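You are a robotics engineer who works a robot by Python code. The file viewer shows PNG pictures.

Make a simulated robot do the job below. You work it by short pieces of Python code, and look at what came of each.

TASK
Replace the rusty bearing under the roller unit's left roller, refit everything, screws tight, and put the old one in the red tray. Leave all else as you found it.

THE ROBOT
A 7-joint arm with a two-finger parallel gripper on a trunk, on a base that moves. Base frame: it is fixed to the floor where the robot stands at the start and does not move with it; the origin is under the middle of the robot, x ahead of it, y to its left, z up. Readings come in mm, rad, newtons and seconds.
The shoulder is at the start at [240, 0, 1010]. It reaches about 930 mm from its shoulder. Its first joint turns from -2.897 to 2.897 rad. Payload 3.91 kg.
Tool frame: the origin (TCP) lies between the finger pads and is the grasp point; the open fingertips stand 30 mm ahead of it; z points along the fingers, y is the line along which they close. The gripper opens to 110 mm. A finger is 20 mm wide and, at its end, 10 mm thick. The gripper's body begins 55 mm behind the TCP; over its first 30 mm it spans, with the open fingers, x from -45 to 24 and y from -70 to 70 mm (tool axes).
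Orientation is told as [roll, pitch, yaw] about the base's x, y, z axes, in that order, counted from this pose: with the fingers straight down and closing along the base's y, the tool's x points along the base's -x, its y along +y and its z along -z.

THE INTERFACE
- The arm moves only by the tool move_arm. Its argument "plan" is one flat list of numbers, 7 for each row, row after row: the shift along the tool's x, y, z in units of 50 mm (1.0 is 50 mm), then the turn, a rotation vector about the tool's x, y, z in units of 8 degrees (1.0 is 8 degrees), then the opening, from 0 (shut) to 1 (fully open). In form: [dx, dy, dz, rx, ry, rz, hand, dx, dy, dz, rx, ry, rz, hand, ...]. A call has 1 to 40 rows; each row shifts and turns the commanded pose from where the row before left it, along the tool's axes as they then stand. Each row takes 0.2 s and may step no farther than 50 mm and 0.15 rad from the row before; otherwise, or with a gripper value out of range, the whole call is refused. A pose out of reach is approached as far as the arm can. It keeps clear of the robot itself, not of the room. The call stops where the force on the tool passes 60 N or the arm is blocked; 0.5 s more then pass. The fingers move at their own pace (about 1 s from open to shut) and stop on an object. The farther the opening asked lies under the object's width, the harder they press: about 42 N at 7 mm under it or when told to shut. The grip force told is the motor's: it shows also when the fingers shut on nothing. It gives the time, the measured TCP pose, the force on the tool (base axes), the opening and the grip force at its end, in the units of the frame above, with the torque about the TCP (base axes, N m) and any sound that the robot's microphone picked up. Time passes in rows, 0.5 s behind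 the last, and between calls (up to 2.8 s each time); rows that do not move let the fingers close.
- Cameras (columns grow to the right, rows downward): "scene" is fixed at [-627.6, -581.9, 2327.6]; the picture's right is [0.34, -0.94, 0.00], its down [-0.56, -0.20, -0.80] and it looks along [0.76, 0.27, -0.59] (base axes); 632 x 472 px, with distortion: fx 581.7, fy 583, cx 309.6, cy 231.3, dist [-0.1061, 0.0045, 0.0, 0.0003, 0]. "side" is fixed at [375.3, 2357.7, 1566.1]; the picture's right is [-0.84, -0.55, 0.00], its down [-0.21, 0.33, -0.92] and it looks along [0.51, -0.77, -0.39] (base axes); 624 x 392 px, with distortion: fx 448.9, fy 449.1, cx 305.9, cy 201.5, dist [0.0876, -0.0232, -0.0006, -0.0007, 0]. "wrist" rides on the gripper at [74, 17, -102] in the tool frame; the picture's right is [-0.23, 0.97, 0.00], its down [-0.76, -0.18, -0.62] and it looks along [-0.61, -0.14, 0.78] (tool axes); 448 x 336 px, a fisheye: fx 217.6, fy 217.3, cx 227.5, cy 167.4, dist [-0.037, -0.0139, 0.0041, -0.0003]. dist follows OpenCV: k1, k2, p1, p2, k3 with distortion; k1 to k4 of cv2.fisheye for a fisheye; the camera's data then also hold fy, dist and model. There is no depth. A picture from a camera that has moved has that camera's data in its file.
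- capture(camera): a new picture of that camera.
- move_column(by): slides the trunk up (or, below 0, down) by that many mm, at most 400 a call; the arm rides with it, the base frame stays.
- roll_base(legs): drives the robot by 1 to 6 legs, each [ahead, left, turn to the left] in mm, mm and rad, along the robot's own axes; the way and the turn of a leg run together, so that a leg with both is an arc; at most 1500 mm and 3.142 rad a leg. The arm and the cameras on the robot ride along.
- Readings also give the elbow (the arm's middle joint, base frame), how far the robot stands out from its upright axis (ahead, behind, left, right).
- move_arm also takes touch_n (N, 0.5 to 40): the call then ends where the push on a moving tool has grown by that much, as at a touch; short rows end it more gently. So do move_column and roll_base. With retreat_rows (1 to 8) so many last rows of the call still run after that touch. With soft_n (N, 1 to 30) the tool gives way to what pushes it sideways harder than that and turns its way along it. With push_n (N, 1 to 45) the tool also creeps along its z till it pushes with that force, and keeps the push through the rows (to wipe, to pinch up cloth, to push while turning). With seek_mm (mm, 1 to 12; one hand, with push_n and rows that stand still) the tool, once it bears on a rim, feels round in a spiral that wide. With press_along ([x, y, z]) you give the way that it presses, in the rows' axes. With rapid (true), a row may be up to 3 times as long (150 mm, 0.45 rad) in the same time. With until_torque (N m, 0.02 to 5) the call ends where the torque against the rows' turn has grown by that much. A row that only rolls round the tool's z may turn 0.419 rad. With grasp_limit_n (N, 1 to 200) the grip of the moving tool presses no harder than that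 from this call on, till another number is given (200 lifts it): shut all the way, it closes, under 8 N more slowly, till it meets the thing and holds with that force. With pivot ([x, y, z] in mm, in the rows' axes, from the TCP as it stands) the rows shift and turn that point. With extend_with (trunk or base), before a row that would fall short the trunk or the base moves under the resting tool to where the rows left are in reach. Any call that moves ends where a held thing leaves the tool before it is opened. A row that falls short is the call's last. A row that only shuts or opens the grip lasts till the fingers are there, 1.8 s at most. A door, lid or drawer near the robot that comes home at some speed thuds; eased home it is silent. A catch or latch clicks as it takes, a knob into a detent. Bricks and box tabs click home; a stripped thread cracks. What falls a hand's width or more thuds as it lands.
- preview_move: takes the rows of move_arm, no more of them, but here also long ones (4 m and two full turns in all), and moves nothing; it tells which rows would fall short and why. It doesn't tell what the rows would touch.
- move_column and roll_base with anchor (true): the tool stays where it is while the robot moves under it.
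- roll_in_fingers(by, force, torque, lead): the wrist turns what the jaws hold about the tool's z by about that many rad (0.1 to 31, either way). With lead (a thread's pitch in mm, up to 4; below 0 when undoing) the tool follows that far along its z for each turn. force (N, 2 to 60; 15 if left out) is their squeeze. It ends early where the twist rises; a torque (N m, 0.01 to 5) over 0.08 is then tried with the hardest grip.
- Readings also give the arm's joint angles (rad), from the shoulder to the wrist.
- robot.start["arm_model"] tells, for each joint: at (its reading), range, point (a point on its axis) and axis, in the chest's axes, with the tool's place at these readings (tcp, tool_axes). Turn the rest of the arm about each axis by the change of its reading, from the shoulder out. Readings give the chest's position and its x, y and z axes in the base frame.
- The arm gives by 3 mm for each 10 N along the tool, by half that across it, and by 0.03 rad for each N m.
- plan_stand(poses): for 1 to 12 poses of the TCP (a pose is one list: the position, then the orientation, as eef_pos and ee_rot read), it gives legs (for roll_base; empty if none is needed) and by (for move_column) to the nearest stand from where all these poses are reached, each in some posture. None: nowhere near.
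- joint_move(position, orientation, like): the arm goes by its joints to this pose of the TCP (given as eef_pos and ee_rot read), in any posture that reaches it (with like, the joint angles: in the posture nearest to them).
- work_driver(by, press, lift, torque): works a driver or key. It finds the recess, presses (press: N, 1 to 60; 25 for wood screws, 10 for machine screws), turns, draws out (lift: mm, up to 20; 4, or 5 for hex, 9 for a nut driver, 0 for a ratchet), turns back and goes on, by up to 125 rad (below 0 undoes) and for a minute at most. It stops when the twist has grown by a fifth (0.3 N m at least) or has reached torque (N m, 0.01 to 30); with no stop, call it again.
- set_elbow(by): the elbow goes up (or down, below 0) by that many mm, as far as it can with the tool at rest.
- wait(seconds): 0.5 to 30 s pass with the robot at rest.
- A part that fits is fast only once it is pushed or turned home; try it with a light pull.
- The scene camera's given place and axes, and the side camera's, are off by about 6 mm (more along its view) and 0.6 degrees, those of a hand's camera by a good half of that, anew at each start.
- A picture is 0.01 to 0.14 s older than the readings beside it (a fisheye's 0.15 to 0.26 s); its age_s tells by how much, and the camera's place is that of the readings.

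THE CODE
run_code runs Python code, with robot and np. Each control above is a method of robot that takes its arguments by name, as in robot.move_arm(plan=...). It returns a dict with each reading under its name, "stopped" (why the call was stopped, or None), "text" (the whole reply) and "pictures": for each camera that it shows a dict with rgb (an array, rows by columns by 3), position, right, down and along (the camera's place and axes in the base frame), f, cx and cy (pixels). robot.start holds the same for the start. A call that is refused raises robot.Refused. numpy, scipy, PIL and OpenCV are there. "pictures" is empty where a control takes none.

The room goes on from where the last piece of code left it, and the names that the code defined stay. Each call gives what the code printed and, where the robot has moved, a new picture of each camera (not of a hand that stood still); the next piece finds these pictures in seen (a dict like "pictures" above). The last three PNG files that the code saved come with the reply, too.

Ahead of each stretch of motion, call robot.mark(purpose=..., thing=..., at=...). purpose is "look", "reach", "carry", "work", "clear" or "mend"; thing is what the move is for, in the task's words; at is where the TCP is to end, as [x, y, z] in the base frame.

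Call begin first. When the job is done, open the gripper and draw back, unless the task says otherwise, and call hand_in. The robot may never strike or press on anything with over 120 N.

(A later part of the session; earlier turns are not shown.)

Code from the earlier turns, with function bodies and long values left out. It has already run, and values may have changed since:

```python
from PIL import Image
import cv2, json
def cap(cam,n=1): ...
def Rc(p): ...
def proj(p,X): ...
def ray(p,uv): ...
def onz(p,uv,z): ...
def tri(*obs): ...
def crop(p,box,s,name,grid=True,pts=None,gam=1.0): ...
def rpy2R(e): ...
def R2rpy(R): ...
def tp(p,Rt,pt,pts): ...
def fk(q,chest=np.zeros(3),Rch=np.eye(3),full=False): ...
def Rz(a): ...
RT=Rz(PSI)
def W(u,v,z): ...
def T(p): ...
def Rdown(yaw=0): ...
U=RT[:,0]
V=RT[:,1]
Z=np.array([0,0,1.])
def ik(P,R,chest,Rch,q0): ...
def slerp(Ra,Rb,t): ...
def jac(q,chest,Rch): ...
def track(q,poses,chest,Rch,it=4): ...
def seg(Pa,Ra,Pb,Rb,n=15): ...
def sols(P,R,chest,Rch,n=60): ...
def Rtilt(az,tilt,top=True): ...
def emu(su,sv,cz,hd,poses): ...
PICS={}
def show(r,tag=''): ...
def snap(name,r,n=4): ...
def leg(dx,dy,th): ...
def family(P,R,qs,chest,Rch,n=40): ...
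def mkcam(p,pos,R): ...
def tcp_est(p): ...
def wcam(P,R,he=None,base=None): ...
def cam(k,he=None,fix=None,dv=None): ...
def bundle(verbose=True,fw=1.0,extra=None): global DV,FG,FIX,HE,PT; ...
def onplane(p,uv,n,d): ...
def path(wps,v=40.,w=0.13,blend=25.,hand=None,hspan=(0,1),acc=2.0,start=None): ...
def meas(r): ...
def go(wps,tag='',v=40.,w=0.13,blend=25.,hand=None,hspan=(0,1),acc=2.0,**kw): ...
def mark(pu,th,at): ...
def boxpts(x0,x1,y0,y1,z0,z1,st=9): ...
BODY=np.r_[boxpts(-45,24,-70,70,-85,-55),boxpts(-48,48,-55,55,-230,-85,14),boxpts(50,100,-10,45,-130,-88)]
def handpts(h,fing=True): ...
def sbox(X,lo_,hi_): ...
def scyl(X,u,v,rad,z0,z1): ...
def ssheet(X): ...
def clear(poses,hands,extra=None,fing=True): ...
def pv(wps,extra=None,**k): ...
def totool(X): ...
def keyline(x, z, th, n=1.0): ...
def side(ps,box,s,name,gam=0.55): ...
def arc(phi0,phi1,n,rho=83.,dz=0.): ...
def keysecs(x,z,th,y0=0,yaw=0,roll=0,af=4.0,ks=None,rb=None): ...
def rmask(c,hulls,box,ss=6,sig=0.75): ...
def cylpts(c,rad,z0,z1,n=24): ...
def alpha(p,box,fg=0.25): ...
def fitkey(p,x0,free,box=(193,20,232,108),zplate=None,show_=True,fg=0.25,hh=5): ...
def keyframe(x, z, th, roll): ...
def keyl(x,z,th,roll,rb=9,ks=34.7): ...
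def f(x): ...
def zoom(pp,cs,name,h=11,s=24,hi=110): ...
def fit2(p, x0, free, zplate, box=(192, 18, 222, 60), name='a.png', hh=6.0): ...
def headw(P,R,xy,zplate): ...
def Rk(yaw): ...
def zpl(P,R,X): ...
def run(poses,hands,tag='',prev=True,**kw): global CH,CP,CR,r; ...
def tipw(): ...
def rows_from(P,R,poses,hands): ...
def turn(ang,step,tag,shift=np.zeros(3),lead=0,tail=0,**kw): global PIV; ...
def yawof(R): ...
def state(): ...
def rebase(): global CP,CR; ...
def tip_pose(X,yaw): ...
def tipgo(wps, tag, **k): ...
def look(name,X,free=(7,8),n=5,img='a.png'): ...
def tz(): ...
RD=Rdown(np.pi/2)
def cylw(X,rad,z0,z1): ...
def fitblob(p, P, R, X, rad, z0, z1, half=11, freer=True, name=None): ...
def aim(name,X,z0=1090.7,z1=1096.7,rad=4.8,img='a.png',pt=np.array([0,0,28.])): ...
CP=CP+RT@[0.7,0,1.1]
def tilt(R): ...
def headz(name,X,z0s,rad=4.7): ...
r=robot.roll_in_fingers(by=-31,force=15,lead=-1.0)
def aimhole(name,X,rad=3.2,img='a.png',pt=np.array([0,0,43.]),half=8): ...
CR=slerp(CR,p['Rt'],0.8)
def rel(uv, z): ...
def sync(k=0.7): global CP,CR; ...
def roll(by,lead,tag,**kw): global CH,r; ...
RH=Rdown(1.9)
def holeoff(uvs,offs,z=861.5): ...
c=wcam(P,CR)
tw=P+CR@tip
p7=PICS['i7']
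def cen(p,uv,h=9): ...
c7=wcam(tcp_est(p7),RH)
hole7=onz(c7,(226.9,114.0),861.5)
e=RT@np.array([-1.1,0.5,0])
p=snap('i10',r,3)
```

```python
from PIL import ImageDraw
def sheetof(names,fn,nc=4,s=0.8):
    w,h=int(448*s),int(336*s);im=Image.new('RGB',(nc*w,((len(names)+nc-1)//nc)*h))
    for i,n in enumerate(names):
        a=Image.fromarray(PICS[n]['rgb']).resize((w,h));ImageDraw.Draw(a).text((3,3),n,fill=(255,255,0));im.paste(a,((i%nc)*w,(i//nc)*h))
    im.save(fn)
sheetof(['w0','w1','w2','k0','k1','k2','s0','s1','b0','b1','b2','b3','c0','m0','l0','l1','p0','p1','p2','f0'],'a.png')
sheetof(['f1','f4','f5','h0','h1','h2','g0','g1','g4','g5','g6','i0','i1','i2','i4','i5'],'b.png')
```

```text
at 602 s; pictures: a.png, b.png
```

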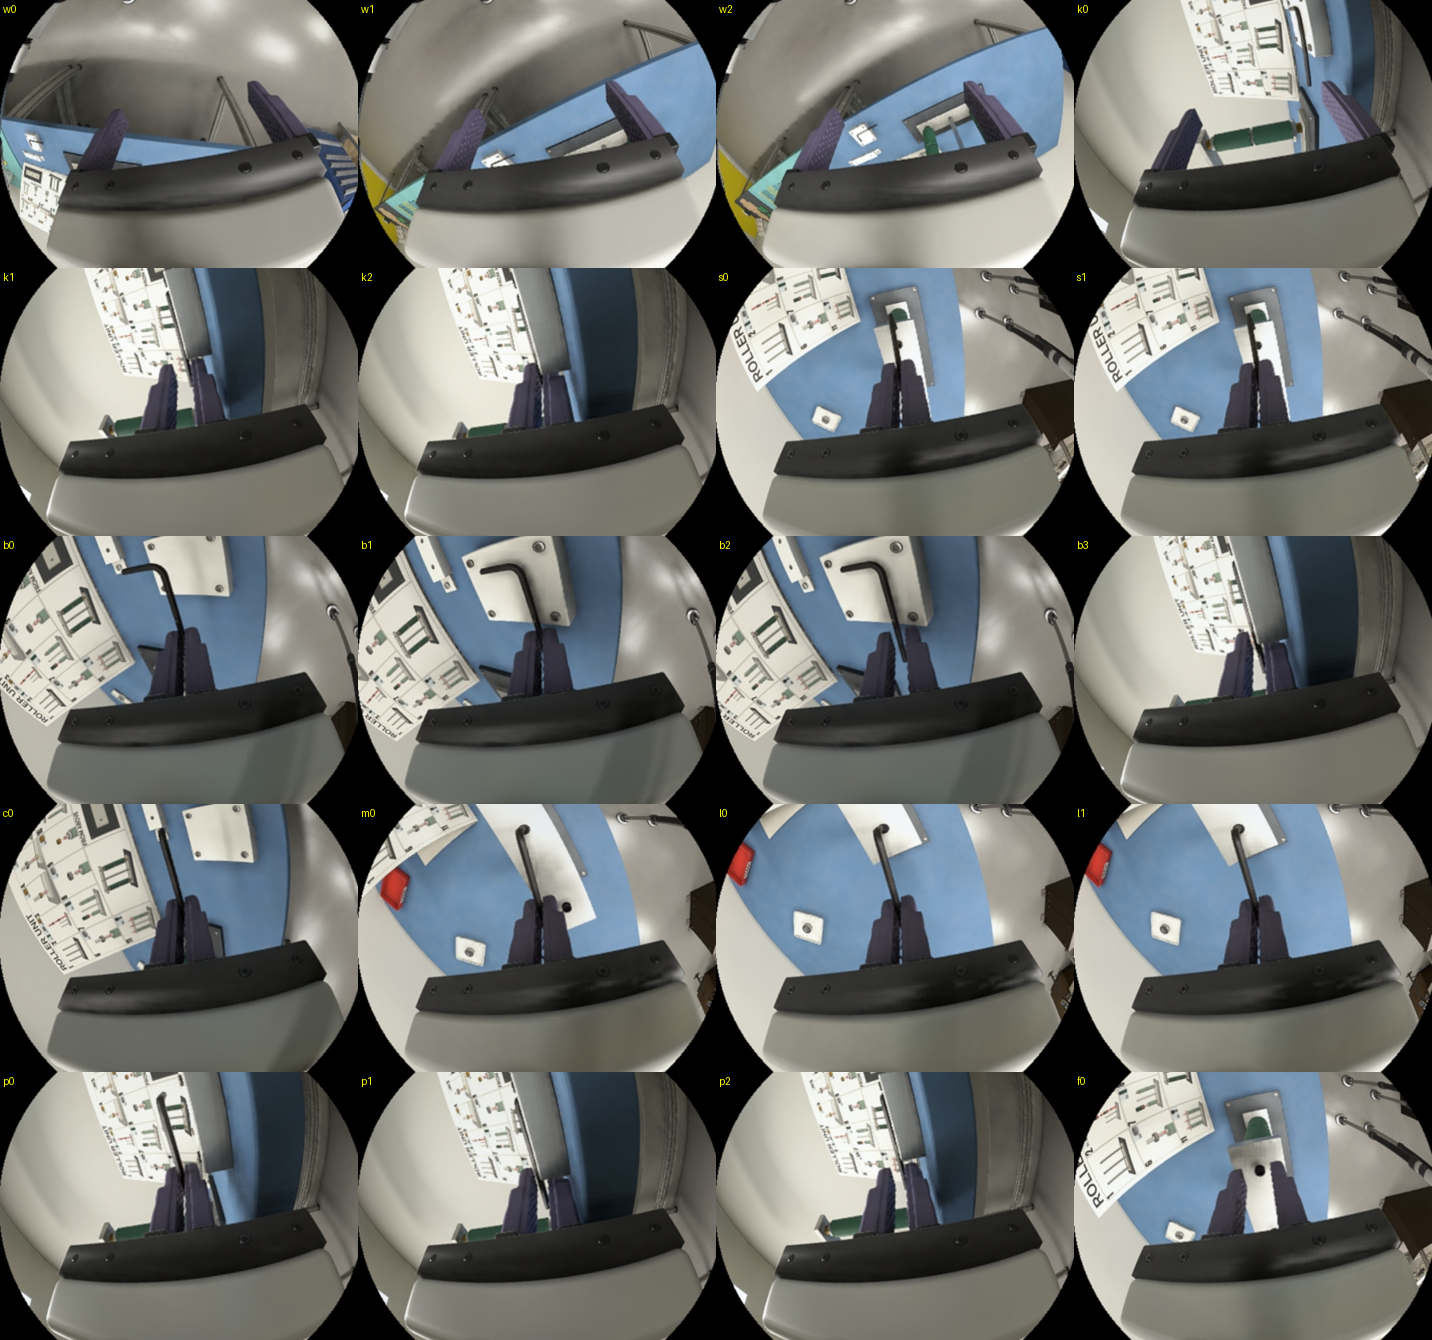

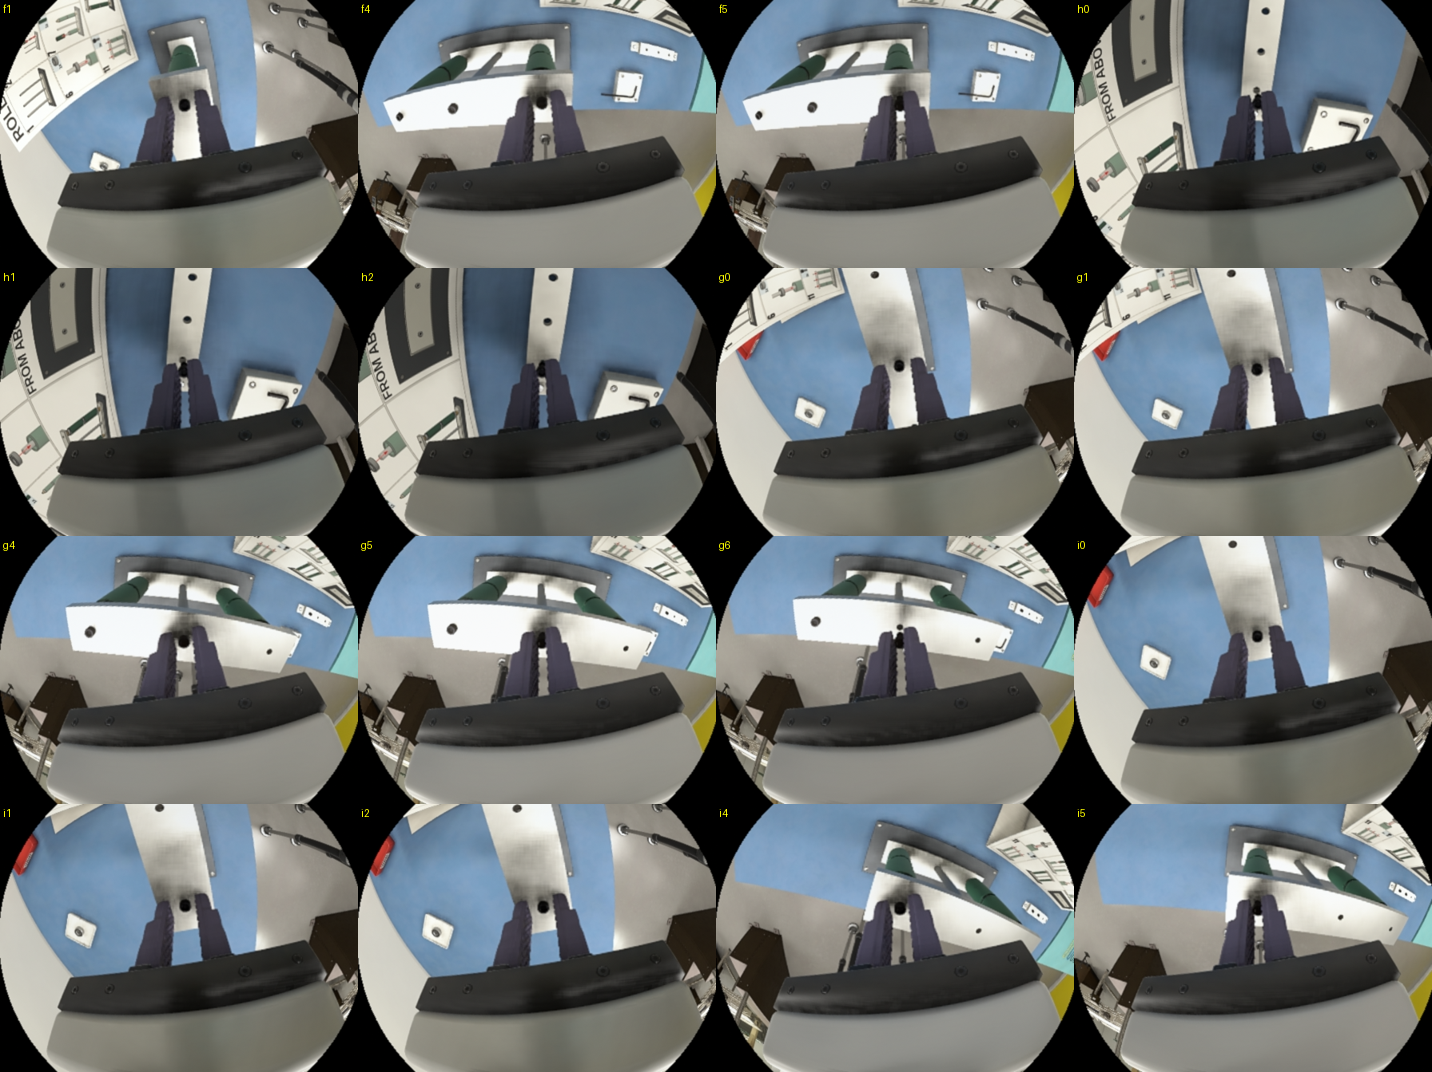

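```python
def rect(p,c,ex,ey,w,h,s,fn,gam=1.0):
    xs,ys=np.meshgrid(np.arange(0,w,1/s)-w/2,np.arange(0,h,1/s)-h/2)
    X=np.array(c)+xs.reshape(-1,1)*ex+ys.reshape(-1,1)*ey
    uv=proj(p,X).astype(np.float32)
    im=cv2.remap(p['rgb'],uv[:,0].reshape(xs.shape),uv[:,1].reshape(xs.shape),cv2.INTER_CUBIC)
    im=(255*(im/255.)**gam).astype(np.uint8)
    if fn: Image.fromarray(im).save(fn)
    return im
def pcam(n):
    p=PICS[n];c=wcam(tcp_est(p),p['Rt']);c=dict(c);c['rgb']=p['rgb'];return c
crop(PICS['k0'],(140,130,320,220),7,'a.png',gam=0.7)
n=np.array([126,0,265.]);n/=np.linalg.norm(n)
ims=[rect(pcam(k),W(169,-310,982),-V,-(RT@n),470,320,2.6,None) for k in('k0','b3','b0')]
Image.fromarray(ims[1]).save('b.png');Image.fromarray(ims[2]).save('c.png')
```

```text
at 602 s; pictures: a.png, b.png, c.png
```

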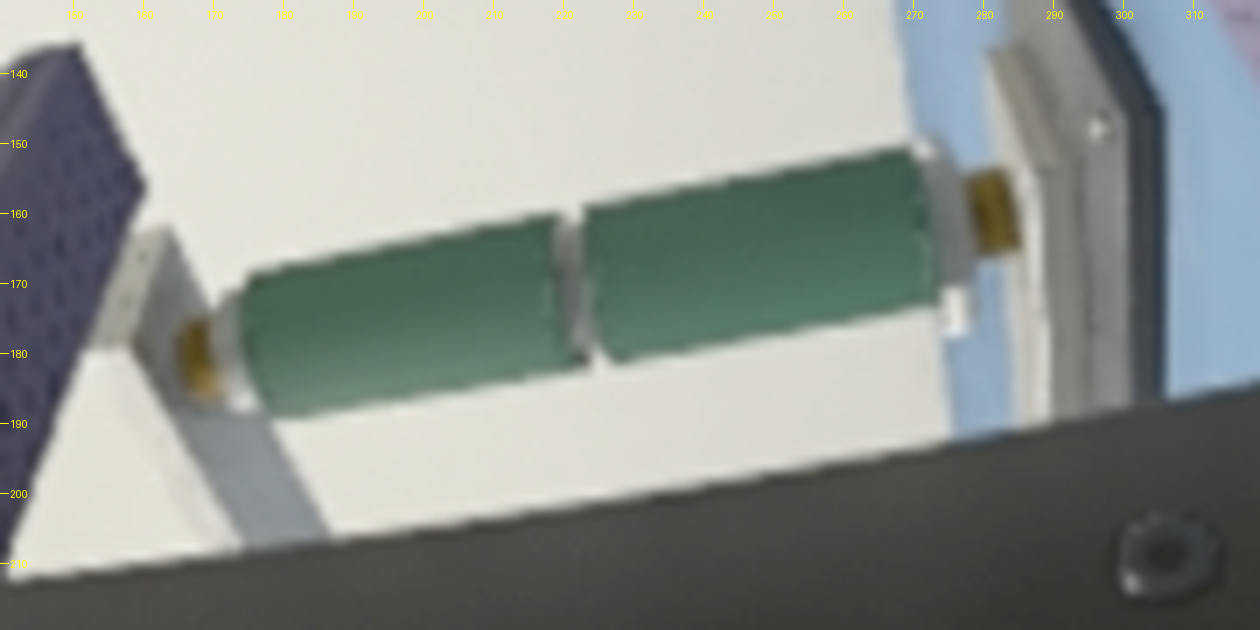

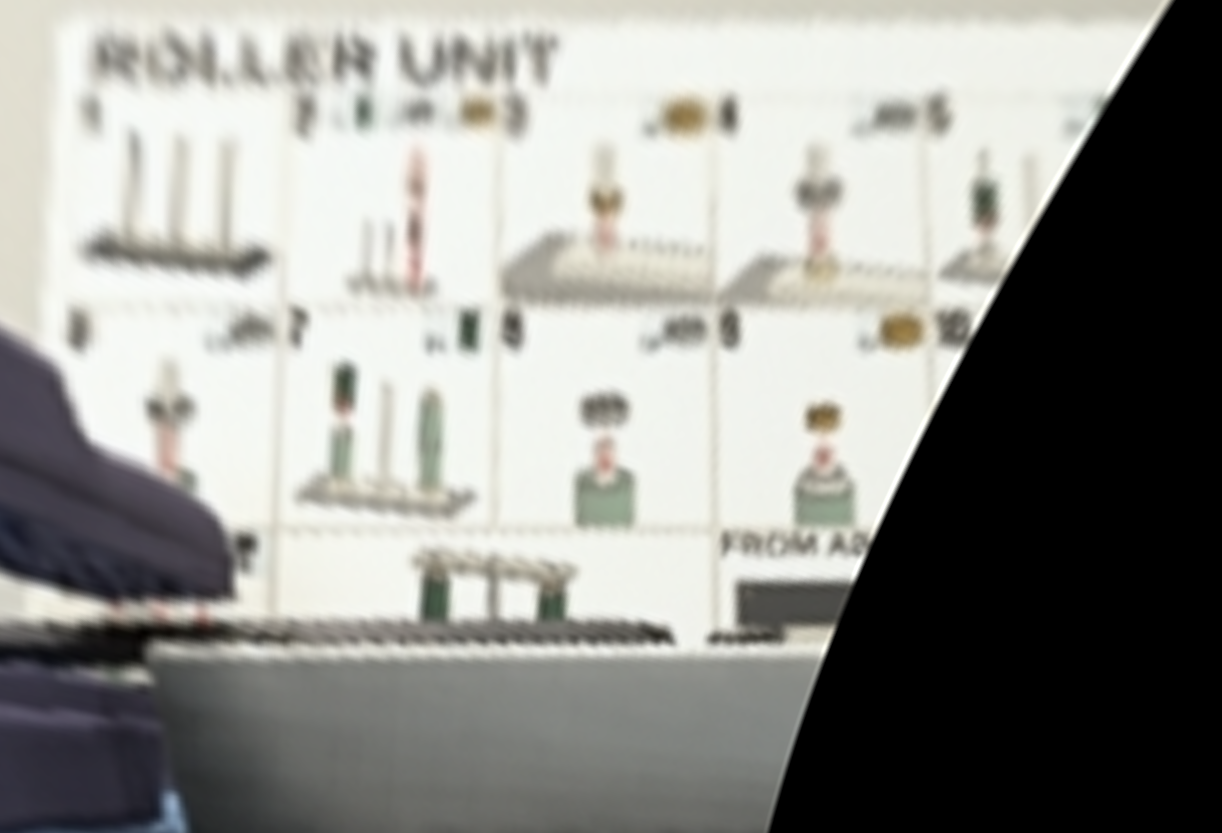

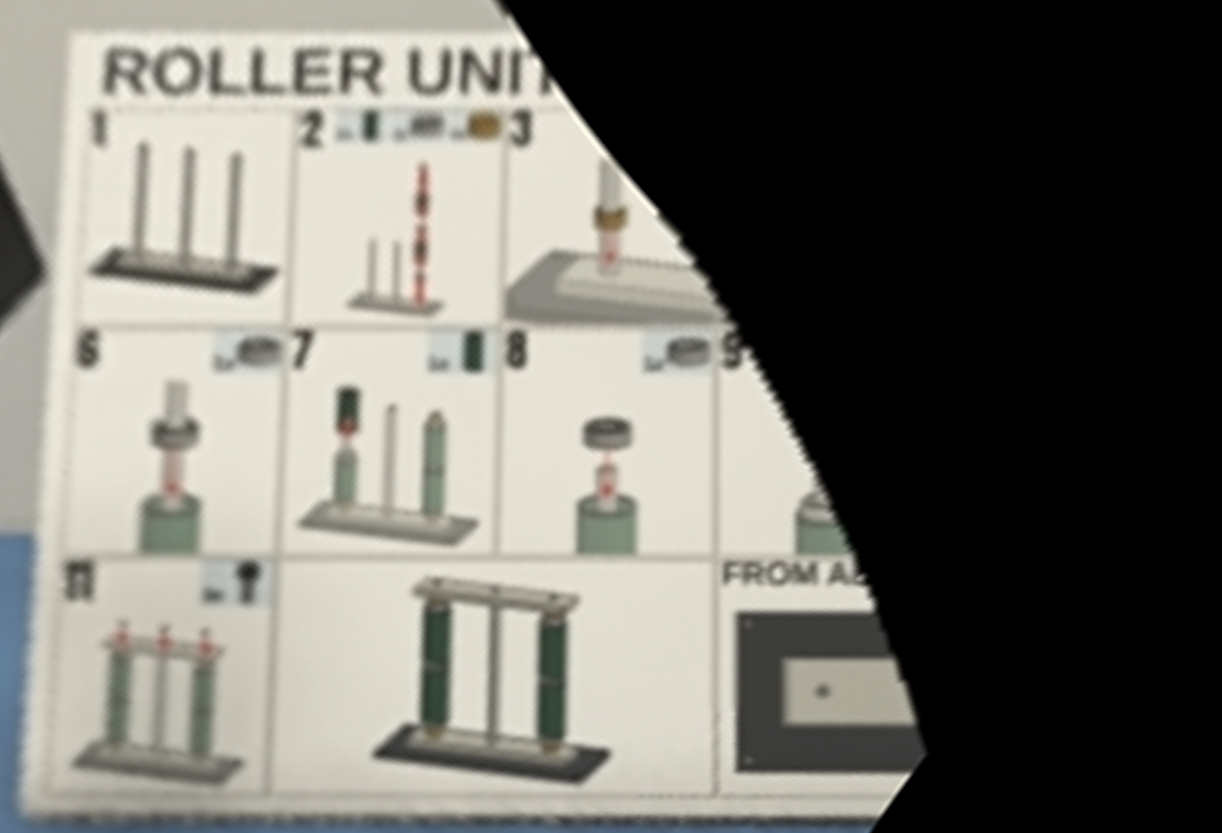

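```python
def elev(c,ax,zc,w,h,s,fn,gam=0.7):
    d=np.array(ax[:2])-c['position'][:2];d/=np.linalg.norm(d);ex=np.array([d[1],-d[0],0])
    im=Image.fromarray(rect(c,[ax[0],ax[1],zc],ex,-Z,w,h,s,None,gam));dr=ImageDraw.Draw(im)
    for z in range(int((zc-h/2)//10+1)*10,int(zc+h/2),10):
        y=(zc+h/2-z)*s;dr.line([0,y,14,y],fill=(255,0,0));dr.text((16,y-5),str(z),fill=(255,0,0));dr.line([w*s-14,y,w*s,y],fill=(255,0,0))
    for x in range(-int(w/2//10)*10,int(w/2),10):
        dr.line([(x+w/2)*s,0,(x+w/2)*s,12],fill=(255,0,0));dr.text(((x+w/2)*s-6,13),str(x),fill=(255,0,0))
    if fn: im.save(fn)
    return im
print(T(pcam('k0')['position']),T(pcam('p2')['position']))
a=elev(pcam('k0'),W(-13.6,-93,0),975,90,270,4.5,None);b=elev(pcam('p2'),W(-13.6,-93,0),975,90,270,4.5,None)
im=Image.new('RGB',(a.width*2,a.height));im.paste(a,(0,0));im.paste(b,(a.width,0));im.save('a.png')
```

```text
[-295.39 -319.82  914.96] [-261.1  -330.76  859.36]
at 602 s; pictures: a.png
```

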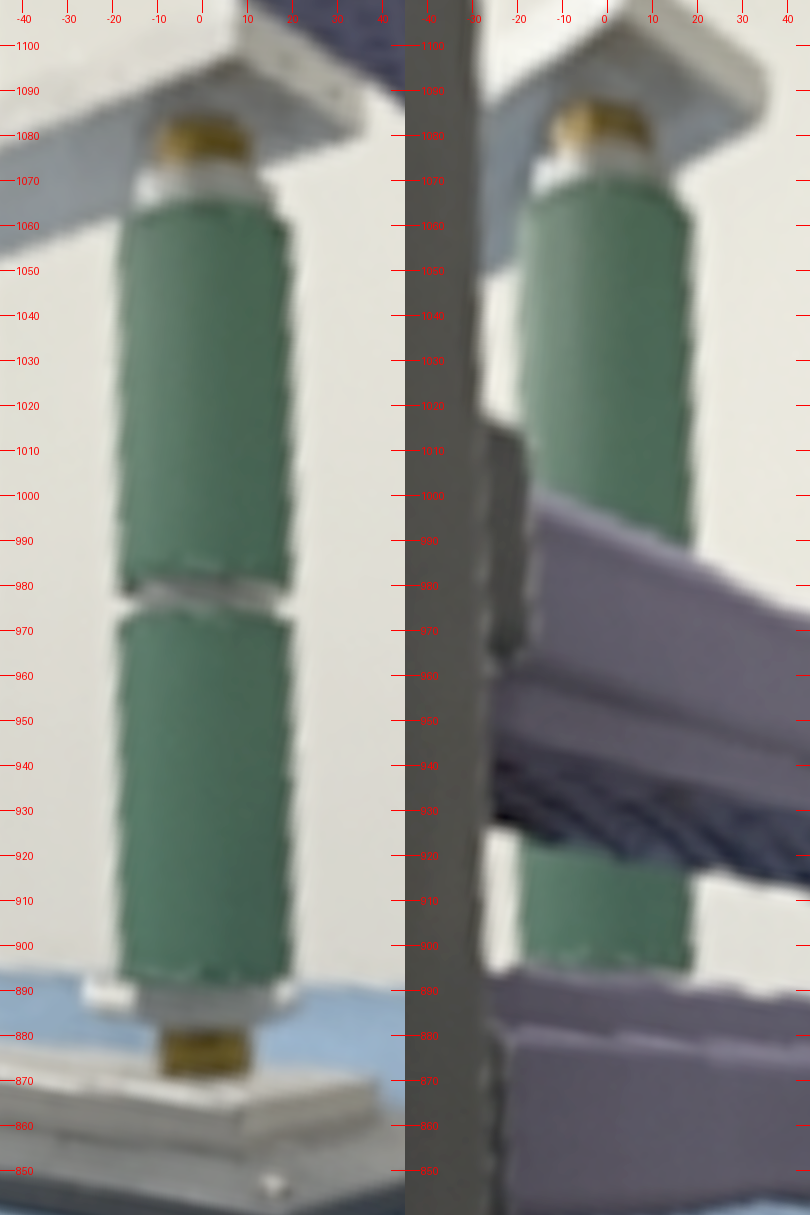

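```python
wps=[(CP+[0,0,70],CR),(W(-20,-300,1110),None),(W(-13.2,-130,1175),None),(W(-13.2,-7.8,1165),RD),(W(-13.2,-7.8,1133),RD)]
kw=dict(v=36,w=0.1,blend=45,hand=66,hspan=(0.15,0.8),acc=3)
print(pv(wps,**kw))
q=np.array(r['joint angles']);ch=np.array(r['chest position']);Rch=np.array(r['chest axes']).T
ps,hs=path(wps,**kw);o=track(q,ps,ch,Rch);print(o[-1][0].round(2),T(o[-1][2]).round(),max(x[1] for x in o))
```

```text
('every row is in reach', 20, {'table': (22.0, 0), 'holder': (10.0, 0), 'unit': (13.5, 19), 'sheet': (70.1, 0)})
[ 0.36  1.9  -1.43  1.47  1.88 -1.74 -0.72] [-270. -252. 1268.] 0.007734349384958607
at 602 s; pictures: scene, wrist, side
```

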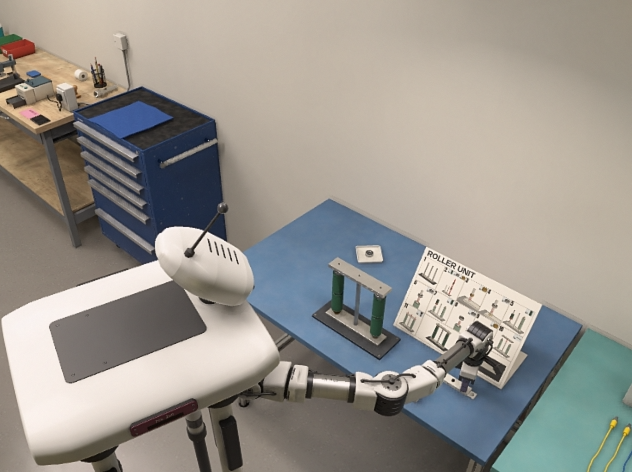

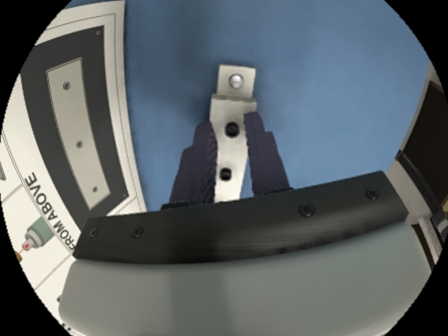

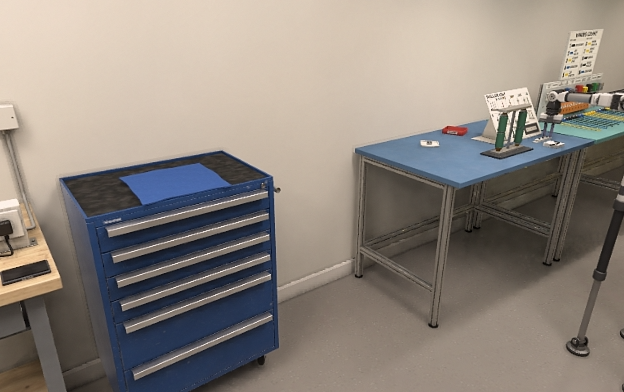

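```python
mark('reach','top plate',W(-13.2,-7.8,1114))
wps[-1]=(W(-13.2,-7.8,1126),RD)
go(wps,'t0',**kw)
p=snap('t0',r,4)
def topv(c,u,v,z,w,h,s,fn,gam=0.8,pts=()):
    # view from above: right = -v, up = +u
    im=Image.fromarray(rect(c,W(u,v,z),-V,-U,w,h,s,None,gam));dr=ImageDraw.Draw(im);st=10 if s>3 else 50
    for uu in range(int((u-h/2)//st+1)*st,int(u+h/2),st):
        y=(u+h/2-uu)*s;dr.line([0,y,12,y],fill=(255,0,0));dr.text((14,y-5),str(uu),fill=(255,0,0));dr.line([w*s-12,y,w*s,y],fill=(255,0,0))
    for vv in range(int((v-w/2)//st+1)*st,int(v+w/2),st):
        x=(v+w/2-vv)*s;dr.line([x,0,x,12],fill=(255,0,0));dr.text((x-8,13),str(vv),fill=(255,0,0));dr.line([x,h*s-12,x,h*s],fill=(255,0,0))
    for a,b in pts:
        x=(v+w/2-b)*s;y=(u+h/2-a)*s;dr.ellipse([x-1.5,y-1.5,x+1.5,y+1.5],fill=(255,0,255))
    if fn: im.save(fn)
    return im
topv(pcam('t0'),-13,-30,1091.8,220,90,6,'a.png',pts=[(-13.6,-93),(-13.2,-7.8),(-13.2,76.7)])
```

```text
t0 t 606.1 stop None | T [ -11.8   -6.9 1126.8] F [ 0.  -0.1 -0.1] tq [-0.    0.01  0.03] w 65.3 ff 0.0
   q [0.349, 1.871, -1.422, 1.477, 1.861, -1.745, -0.709] elbow [-263. -252. 1262.] chest z 1149.8 {}
   >> ["joints allow a turn about the tool's z of: [3.84, -2.269]"]
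   meas-cmd [1.4 0.9 0.8] [0.8 2.  0.8] [-3.   6.  -0.8]
at 606 s; pictures: scene, wrist, side, a.png
```

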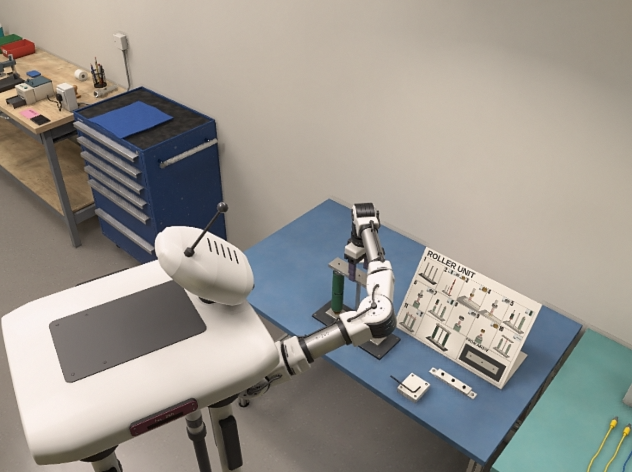

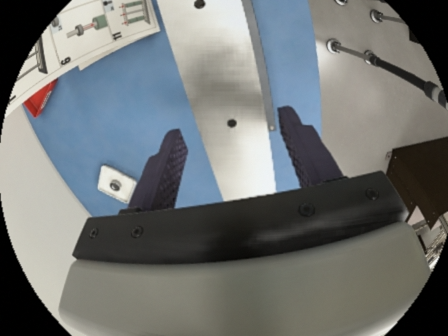

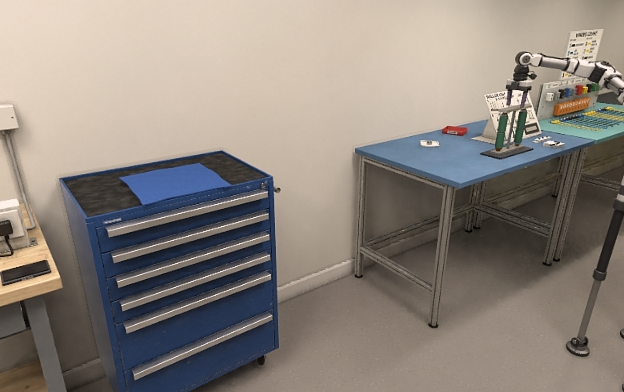

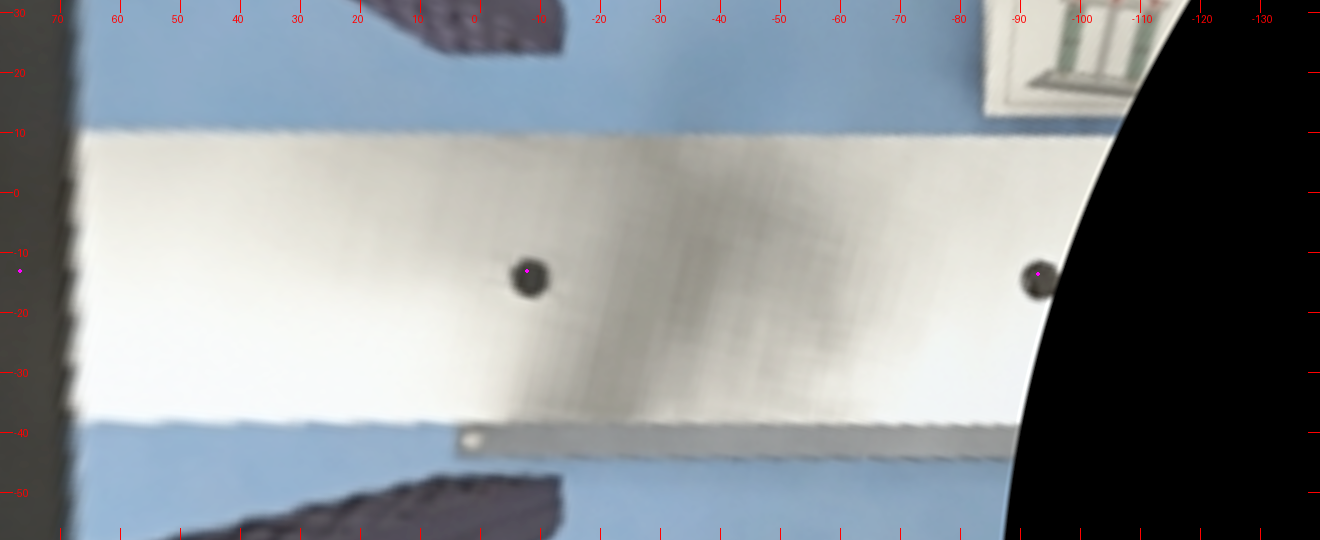

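```python
print(T(tcp_est(p)))
go([(CP+RT@np.array([-1.6,-0.8,-12.2]),CR)],'t1',v=4,acc=1.5,hand=58)
p=snap('t1',r,4)
topv(pcam('t1'),-13,-30,1091.8,220,90,6,'a.png',pts=[(-13.6,-93),(-13.2,-7.8),T(tcp_est(p))[:2]])
```

```text
[ -12.54   -6.34 1126.74]
t1 t 607.3 stop None | T [ -15.1   -6.9 1113.9] F [-0.1 -0.6 -0.7] tq [0.   0.02 0.  ] w 58.5 ff 0.0
   q [0.361, 1.852, -1.429, 1.506, 1.845, -1.73, -0.696] elbow [-267. -256. 1252.] chest z 1149.9 {}
   >> ["joints allow a turn about the tool's z of: [3.84, -2.269]"]
   meas-cmd [-0.3  1.7  0.1] [0.1 1.3 0.4] [-3.   6.  -0.8]
at 607 s; pictures: scene, wrist, side, a.png
```

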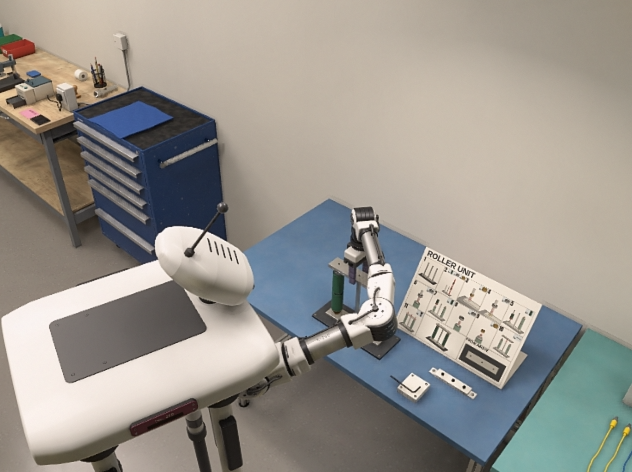

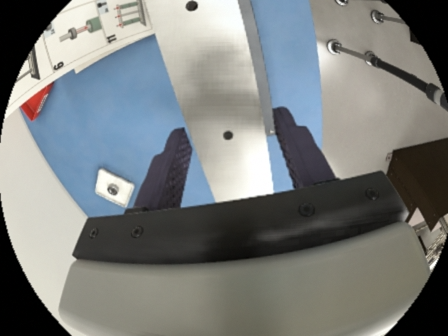

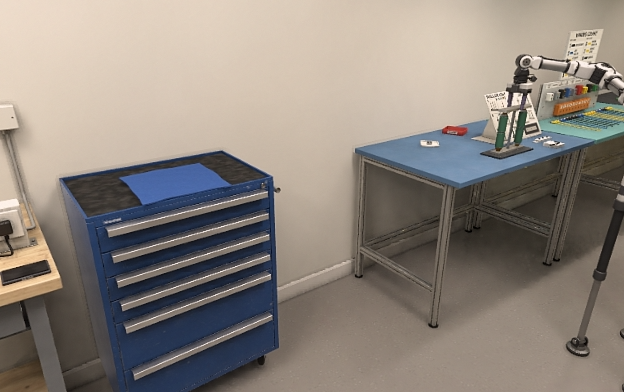

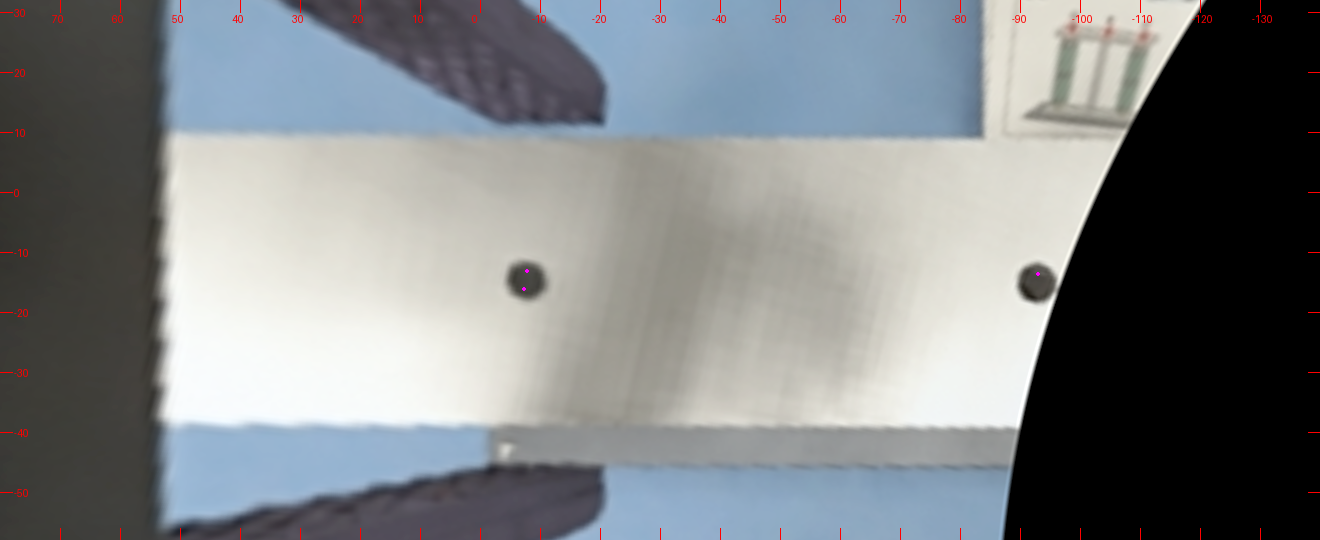

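```python
P1=CP+U*1.1
run([(P1,CR)]*2+[(P1,CR)]*4,[56,54,46,38,30,0],'t2',grasp_limit_n=200)
p=snap('t2',r,4);PLPICK=(CP.copy(),CR.copy(),meas(r),tcp_est(p))
topv(pcam('t2'),-13,-30,1091.8,220,90,6,'a.png',pts=[(-13.6,-93),(-13.2,-7.8),T(tcp_est(p))[:2]])
```

```text
t2 t 609.2 stop None | T [ -12.2   -7.4 1114.5] F [-0.2  0.1  0.6] tq [-0.    0.01  0.01] w 47.8 ff 42.3
   q [0.358, 1.85, -1.429, 1.499, 1.843, -1.731, -0.7] elbow [-268. -255. 1254.] chest z 1149.9 {}
   meanF [-0.3  -0.04  0.02]
   >> ["joints allow a turn about the tool's z of: [3.84, -2.269]"]
   meas-cmd [1.5 1.2 0.7] [0.7 1.1 0.3] [-3.   6.  -0.8]
at 609 s; pictures: scene, wrist, side, a.png
```

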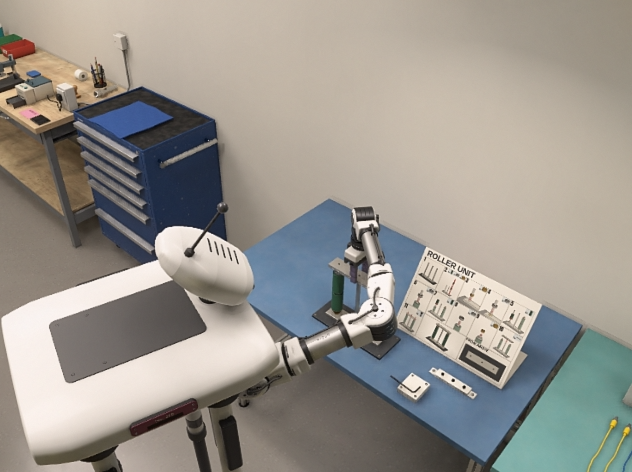

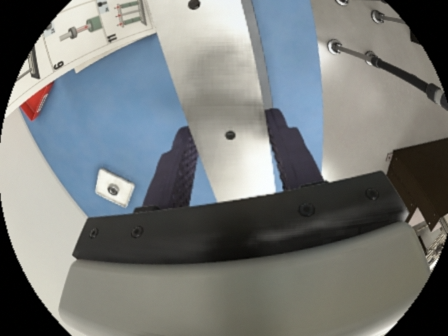

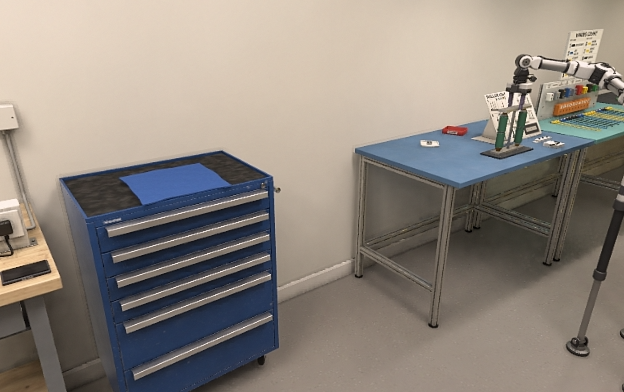

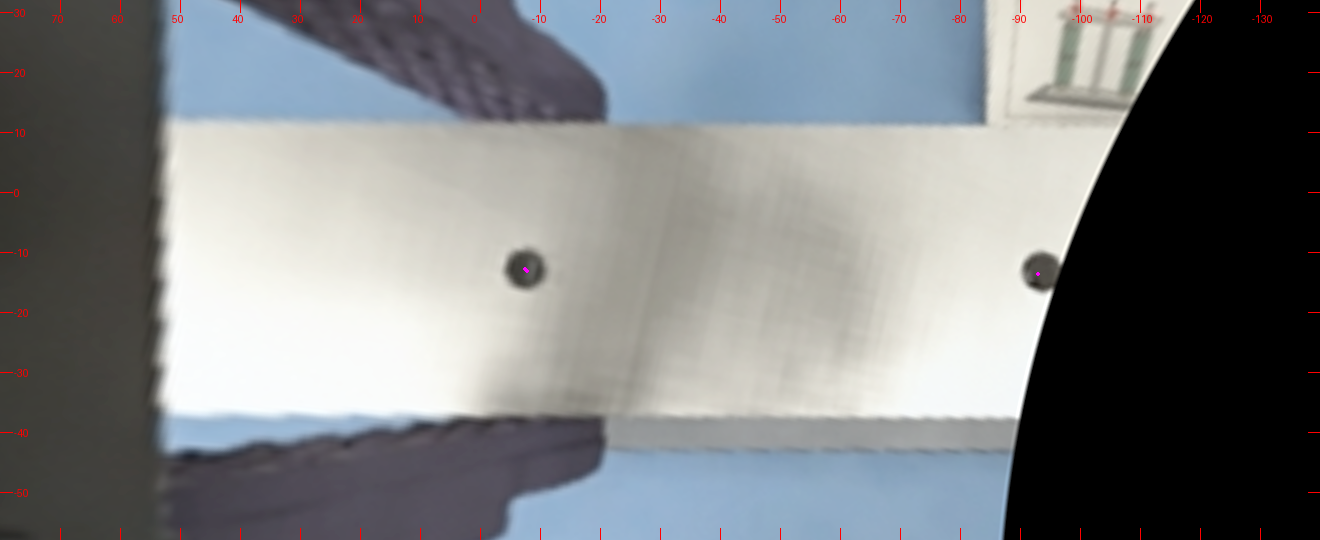

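```python
mark('carry','top plate',W(-128,-8,883))
go([(CP+[0,0,22],CR)],'t3',v=3.5,acc=2.5,touch_n=15)
p=snap('t3',r,4)
topv(pcam('t3'),-13,-30,1091.8+22,220,90,6,'a.png',pts=[(-13.6,-93),(-13.2,-7.8),T(tcp_est(p))[:2]])
s=cap('scene',4);crop(s,(310,230,420,370),7,'b.png')
```

```text
t3 t 611.3 stop None | T [ -12.1   -7.7 1135. ] F [-0.4  0.3 -3. ] tq [ 0.04 -0.    0.01] w 47.8 ff 41.6
   q [0.347, 1.873, -1.401, 1.47, 1.859, -1.768, -0.709] elbow [-268. -250. 1262.] chest z 1149.8 {}
   >> ["joints allow a turn about the tool's z of: [3.84, -2.269]"]
   meas-cmd [ 1.6  0.9 -0.8] [ 0.3  2.2 -0. ] [-3.   6.  -0.8]
at 611 s; pictures: scene, wrist, side, a.png, b.png
```

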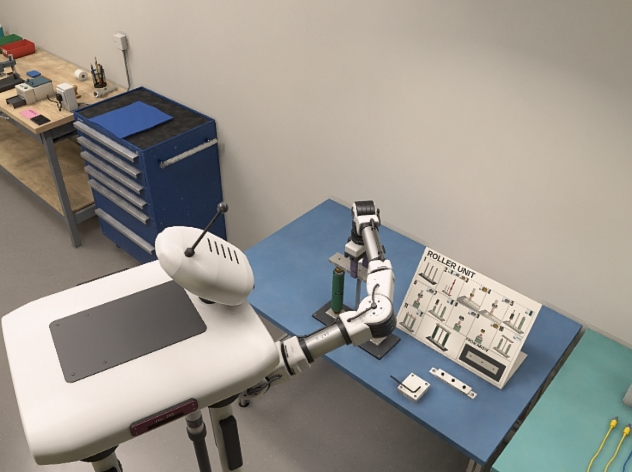

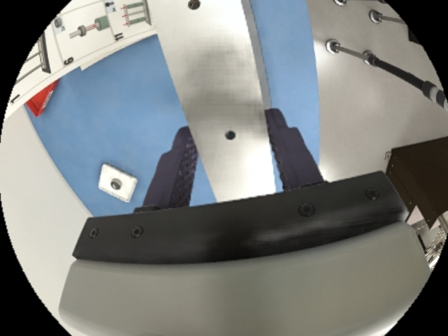

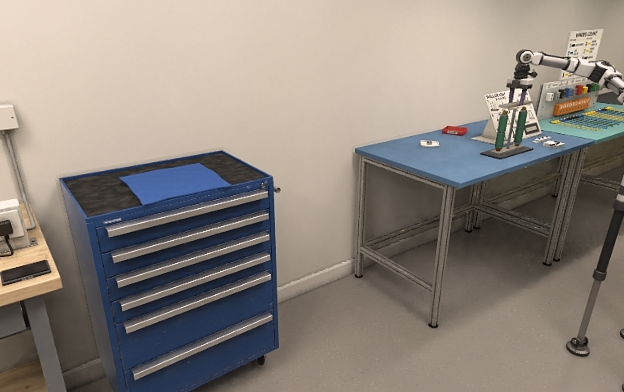

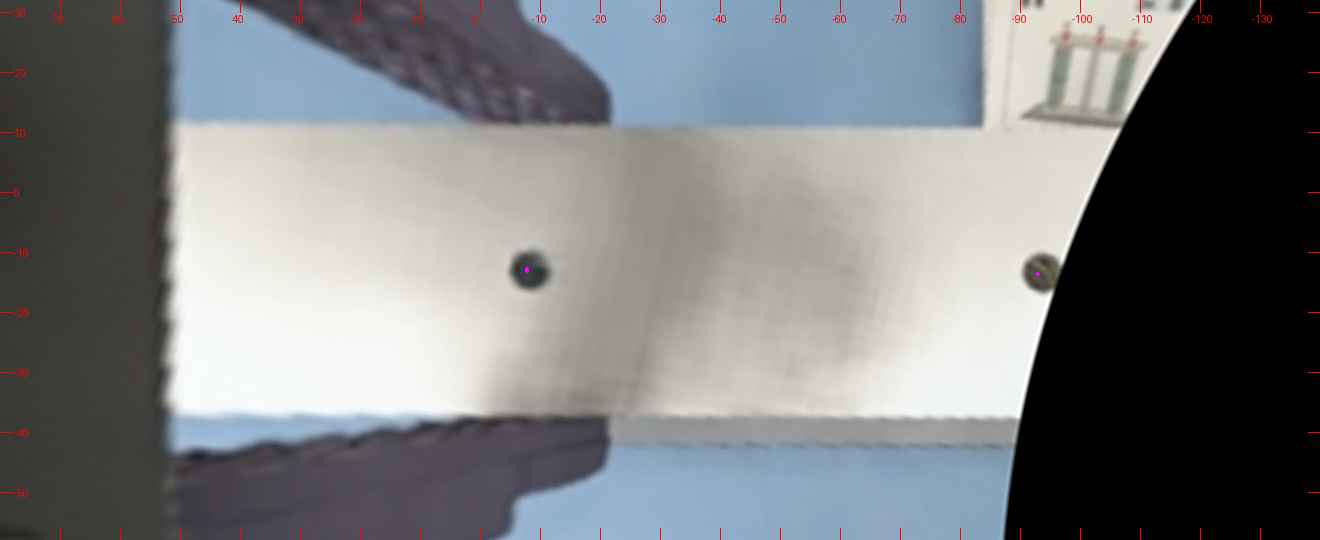

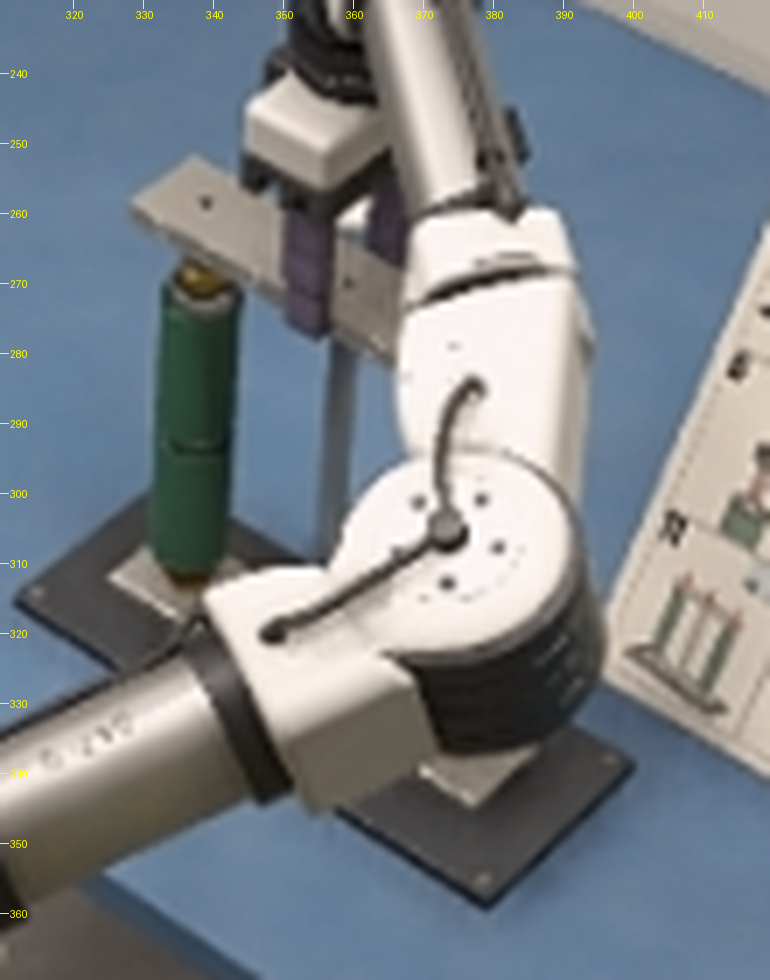

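```python
PLATE=boxpts(-113,113,-24,24,21,31.5,8)
wps=[(W(-50,-8,1146),CR),(W(-129,-8,1135),CR),(W(-129,-8,890),CR)]
kw=dict(v=24,w=0.09,blend=45,acc=4)
print(pv(wps,PLATE,**kw));print(pv(wps,**kw));print(BODY.min(0),BODY.max(0))
q=np.array(r['joint angles']);ch=np.array(r['chest position']);Rch=np.array(r['chest axes']).T
ps,hs=path(wps,**kw);o=track(q,ps,ch,Rch);print(o[-1][0].round(2),T(o[-1][2]).round(),max(x[1] for x in o))
for i in range(len(ps)): print(T(ps[i][0]).round(),clear([ps[i]],[48],PLATE).get('unit'))
```

```text
('every row is in reach', 19, {'table': (8.5, 18), 'unit': (14.1, 0)})
('every row is in reach', 19, {'table': (10.0, 18), 'unit': (15.6, 0)})
[ -48.  -70. -230.] [100.  70. -55.]
[ 0.56  1.59 -1.73  2.04  1.52 -1.42 -0.4 ] [-299. -322. 1151.] 0.006338198198201379
[ -16.   -9. 1137.] (14.1, 0)
[ -25.   -8. 1139.] (16.4, 0)
[ -39.   -8. 1143.] (20.0, 0)
[ -59.   -8. 1144.] (21.0, 0)
[ -82.   -8. 1141.] (22.1, 0)
[-105.   -8. 1137.] (35.0, 0)
[-122.   -8. 1122.] (48.2, 0)
[-129.   -8. 1099.] (50.2, 0)
[-129.   -8. 1076.] (44.4, 0)
[-129.   -8. 1053.] (25.4, 0)
[-129.   -8. 1030.] (19.0, 0)
[-129.   -8. 1006.] (19.0, 0)
[-129.   -8.  983.] (19.0, 0)
[-129.   -8.  960.] (19.0, 0)
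[-129.   -8.  937.] (19.0, 0)
[-129.   -8.  916.] (19.0, 0)
[-129.   -8.  902.] (19.0, 0)
[-129.   -8.  893.] (19.0, 0)
[-129.   -8.  890.] (19.0, 0)
at 611 s; pictures: scene, wrist, side
```

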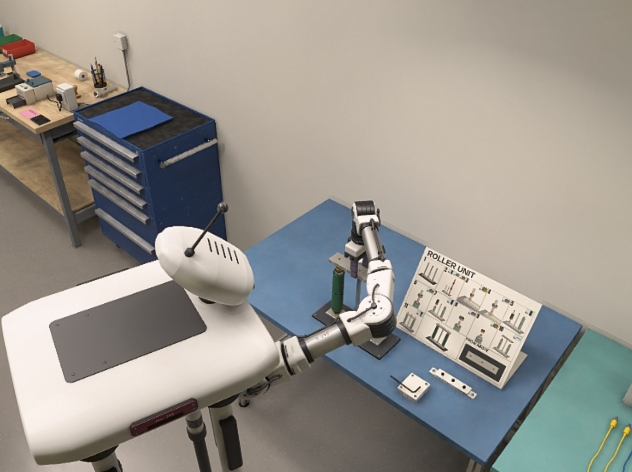

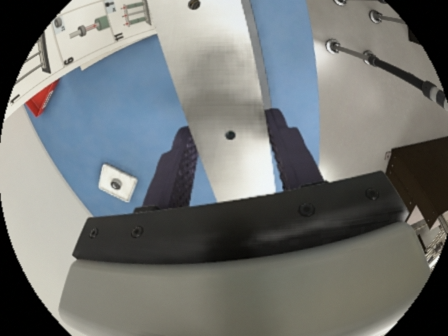

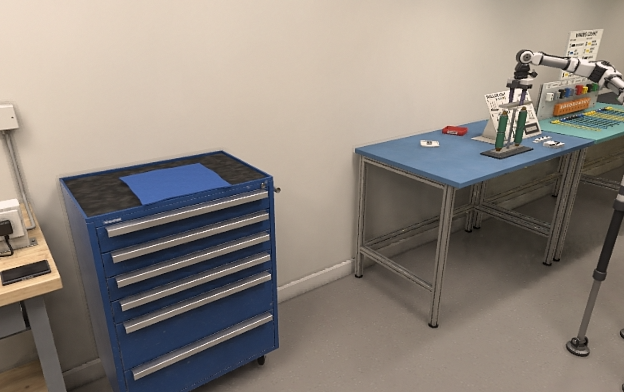

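```python
wps=[(W(-50,-8,1146),CR),(W(-131,-8,1135),CR),(W(-131,-8,889),CR)]
go(wps,'t4',**kw)
p=snap('t4',r,3)
go([(CP+[0,0,-10],CR)],'t5',v=1.6,acc=1,touch_n=4)
p=snap('t5',r,4)
```

```text
t4 t 615.6 stop None | T [-131.4   -6.5  889.5] F [-0.2  0.5 -3.2] tq [ 0.03 -0.01 -0.02] w 47.8 ff 41.5
   q [0.553, 1.602, -1.737, 2.04, 1.525, -1.414, -0.393] elbow [-298. -324. 1152.] chest z 1147.5 {}
   >> ["joints allow a turn about the tool's z of: [3.316, -2.618]"]
   meas-cmd [-0.4  1.5  0.5] [ 0.6  1.  -1.1] [-3.   6.  -0.8]
t5 t 617.5 stop stopped in row 7: the force on the tool changed by as much as was asked; the commanded pose now lies on the row's line, as far along as the tool got | T [-130.    -6.5  883.1] F [-0.3 -0.4 -2.4] tq [-0.01  0.06 -0.01] w 47.8 ff 42.4
   q [0.55, 1.593, -1.745, 2.039, 1.513, -1.41, -0.393] elbow [-296. -321. 1152.] chest z 1147.5 {}
   >> ["joints allow a turn about the tool's z of: [3.316, -2.618]", "stopped in row 7: the force on the tool changed by as much as was asked; the commanded pose now lies on the row's line, as far along as the tool got"]
   meas-cmd [1.  1.5 0.1] [ 0.2  2.2 -0.1] [-3.   6.  -0.8]
at 618 s; pictures: scene, wrist, side
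```

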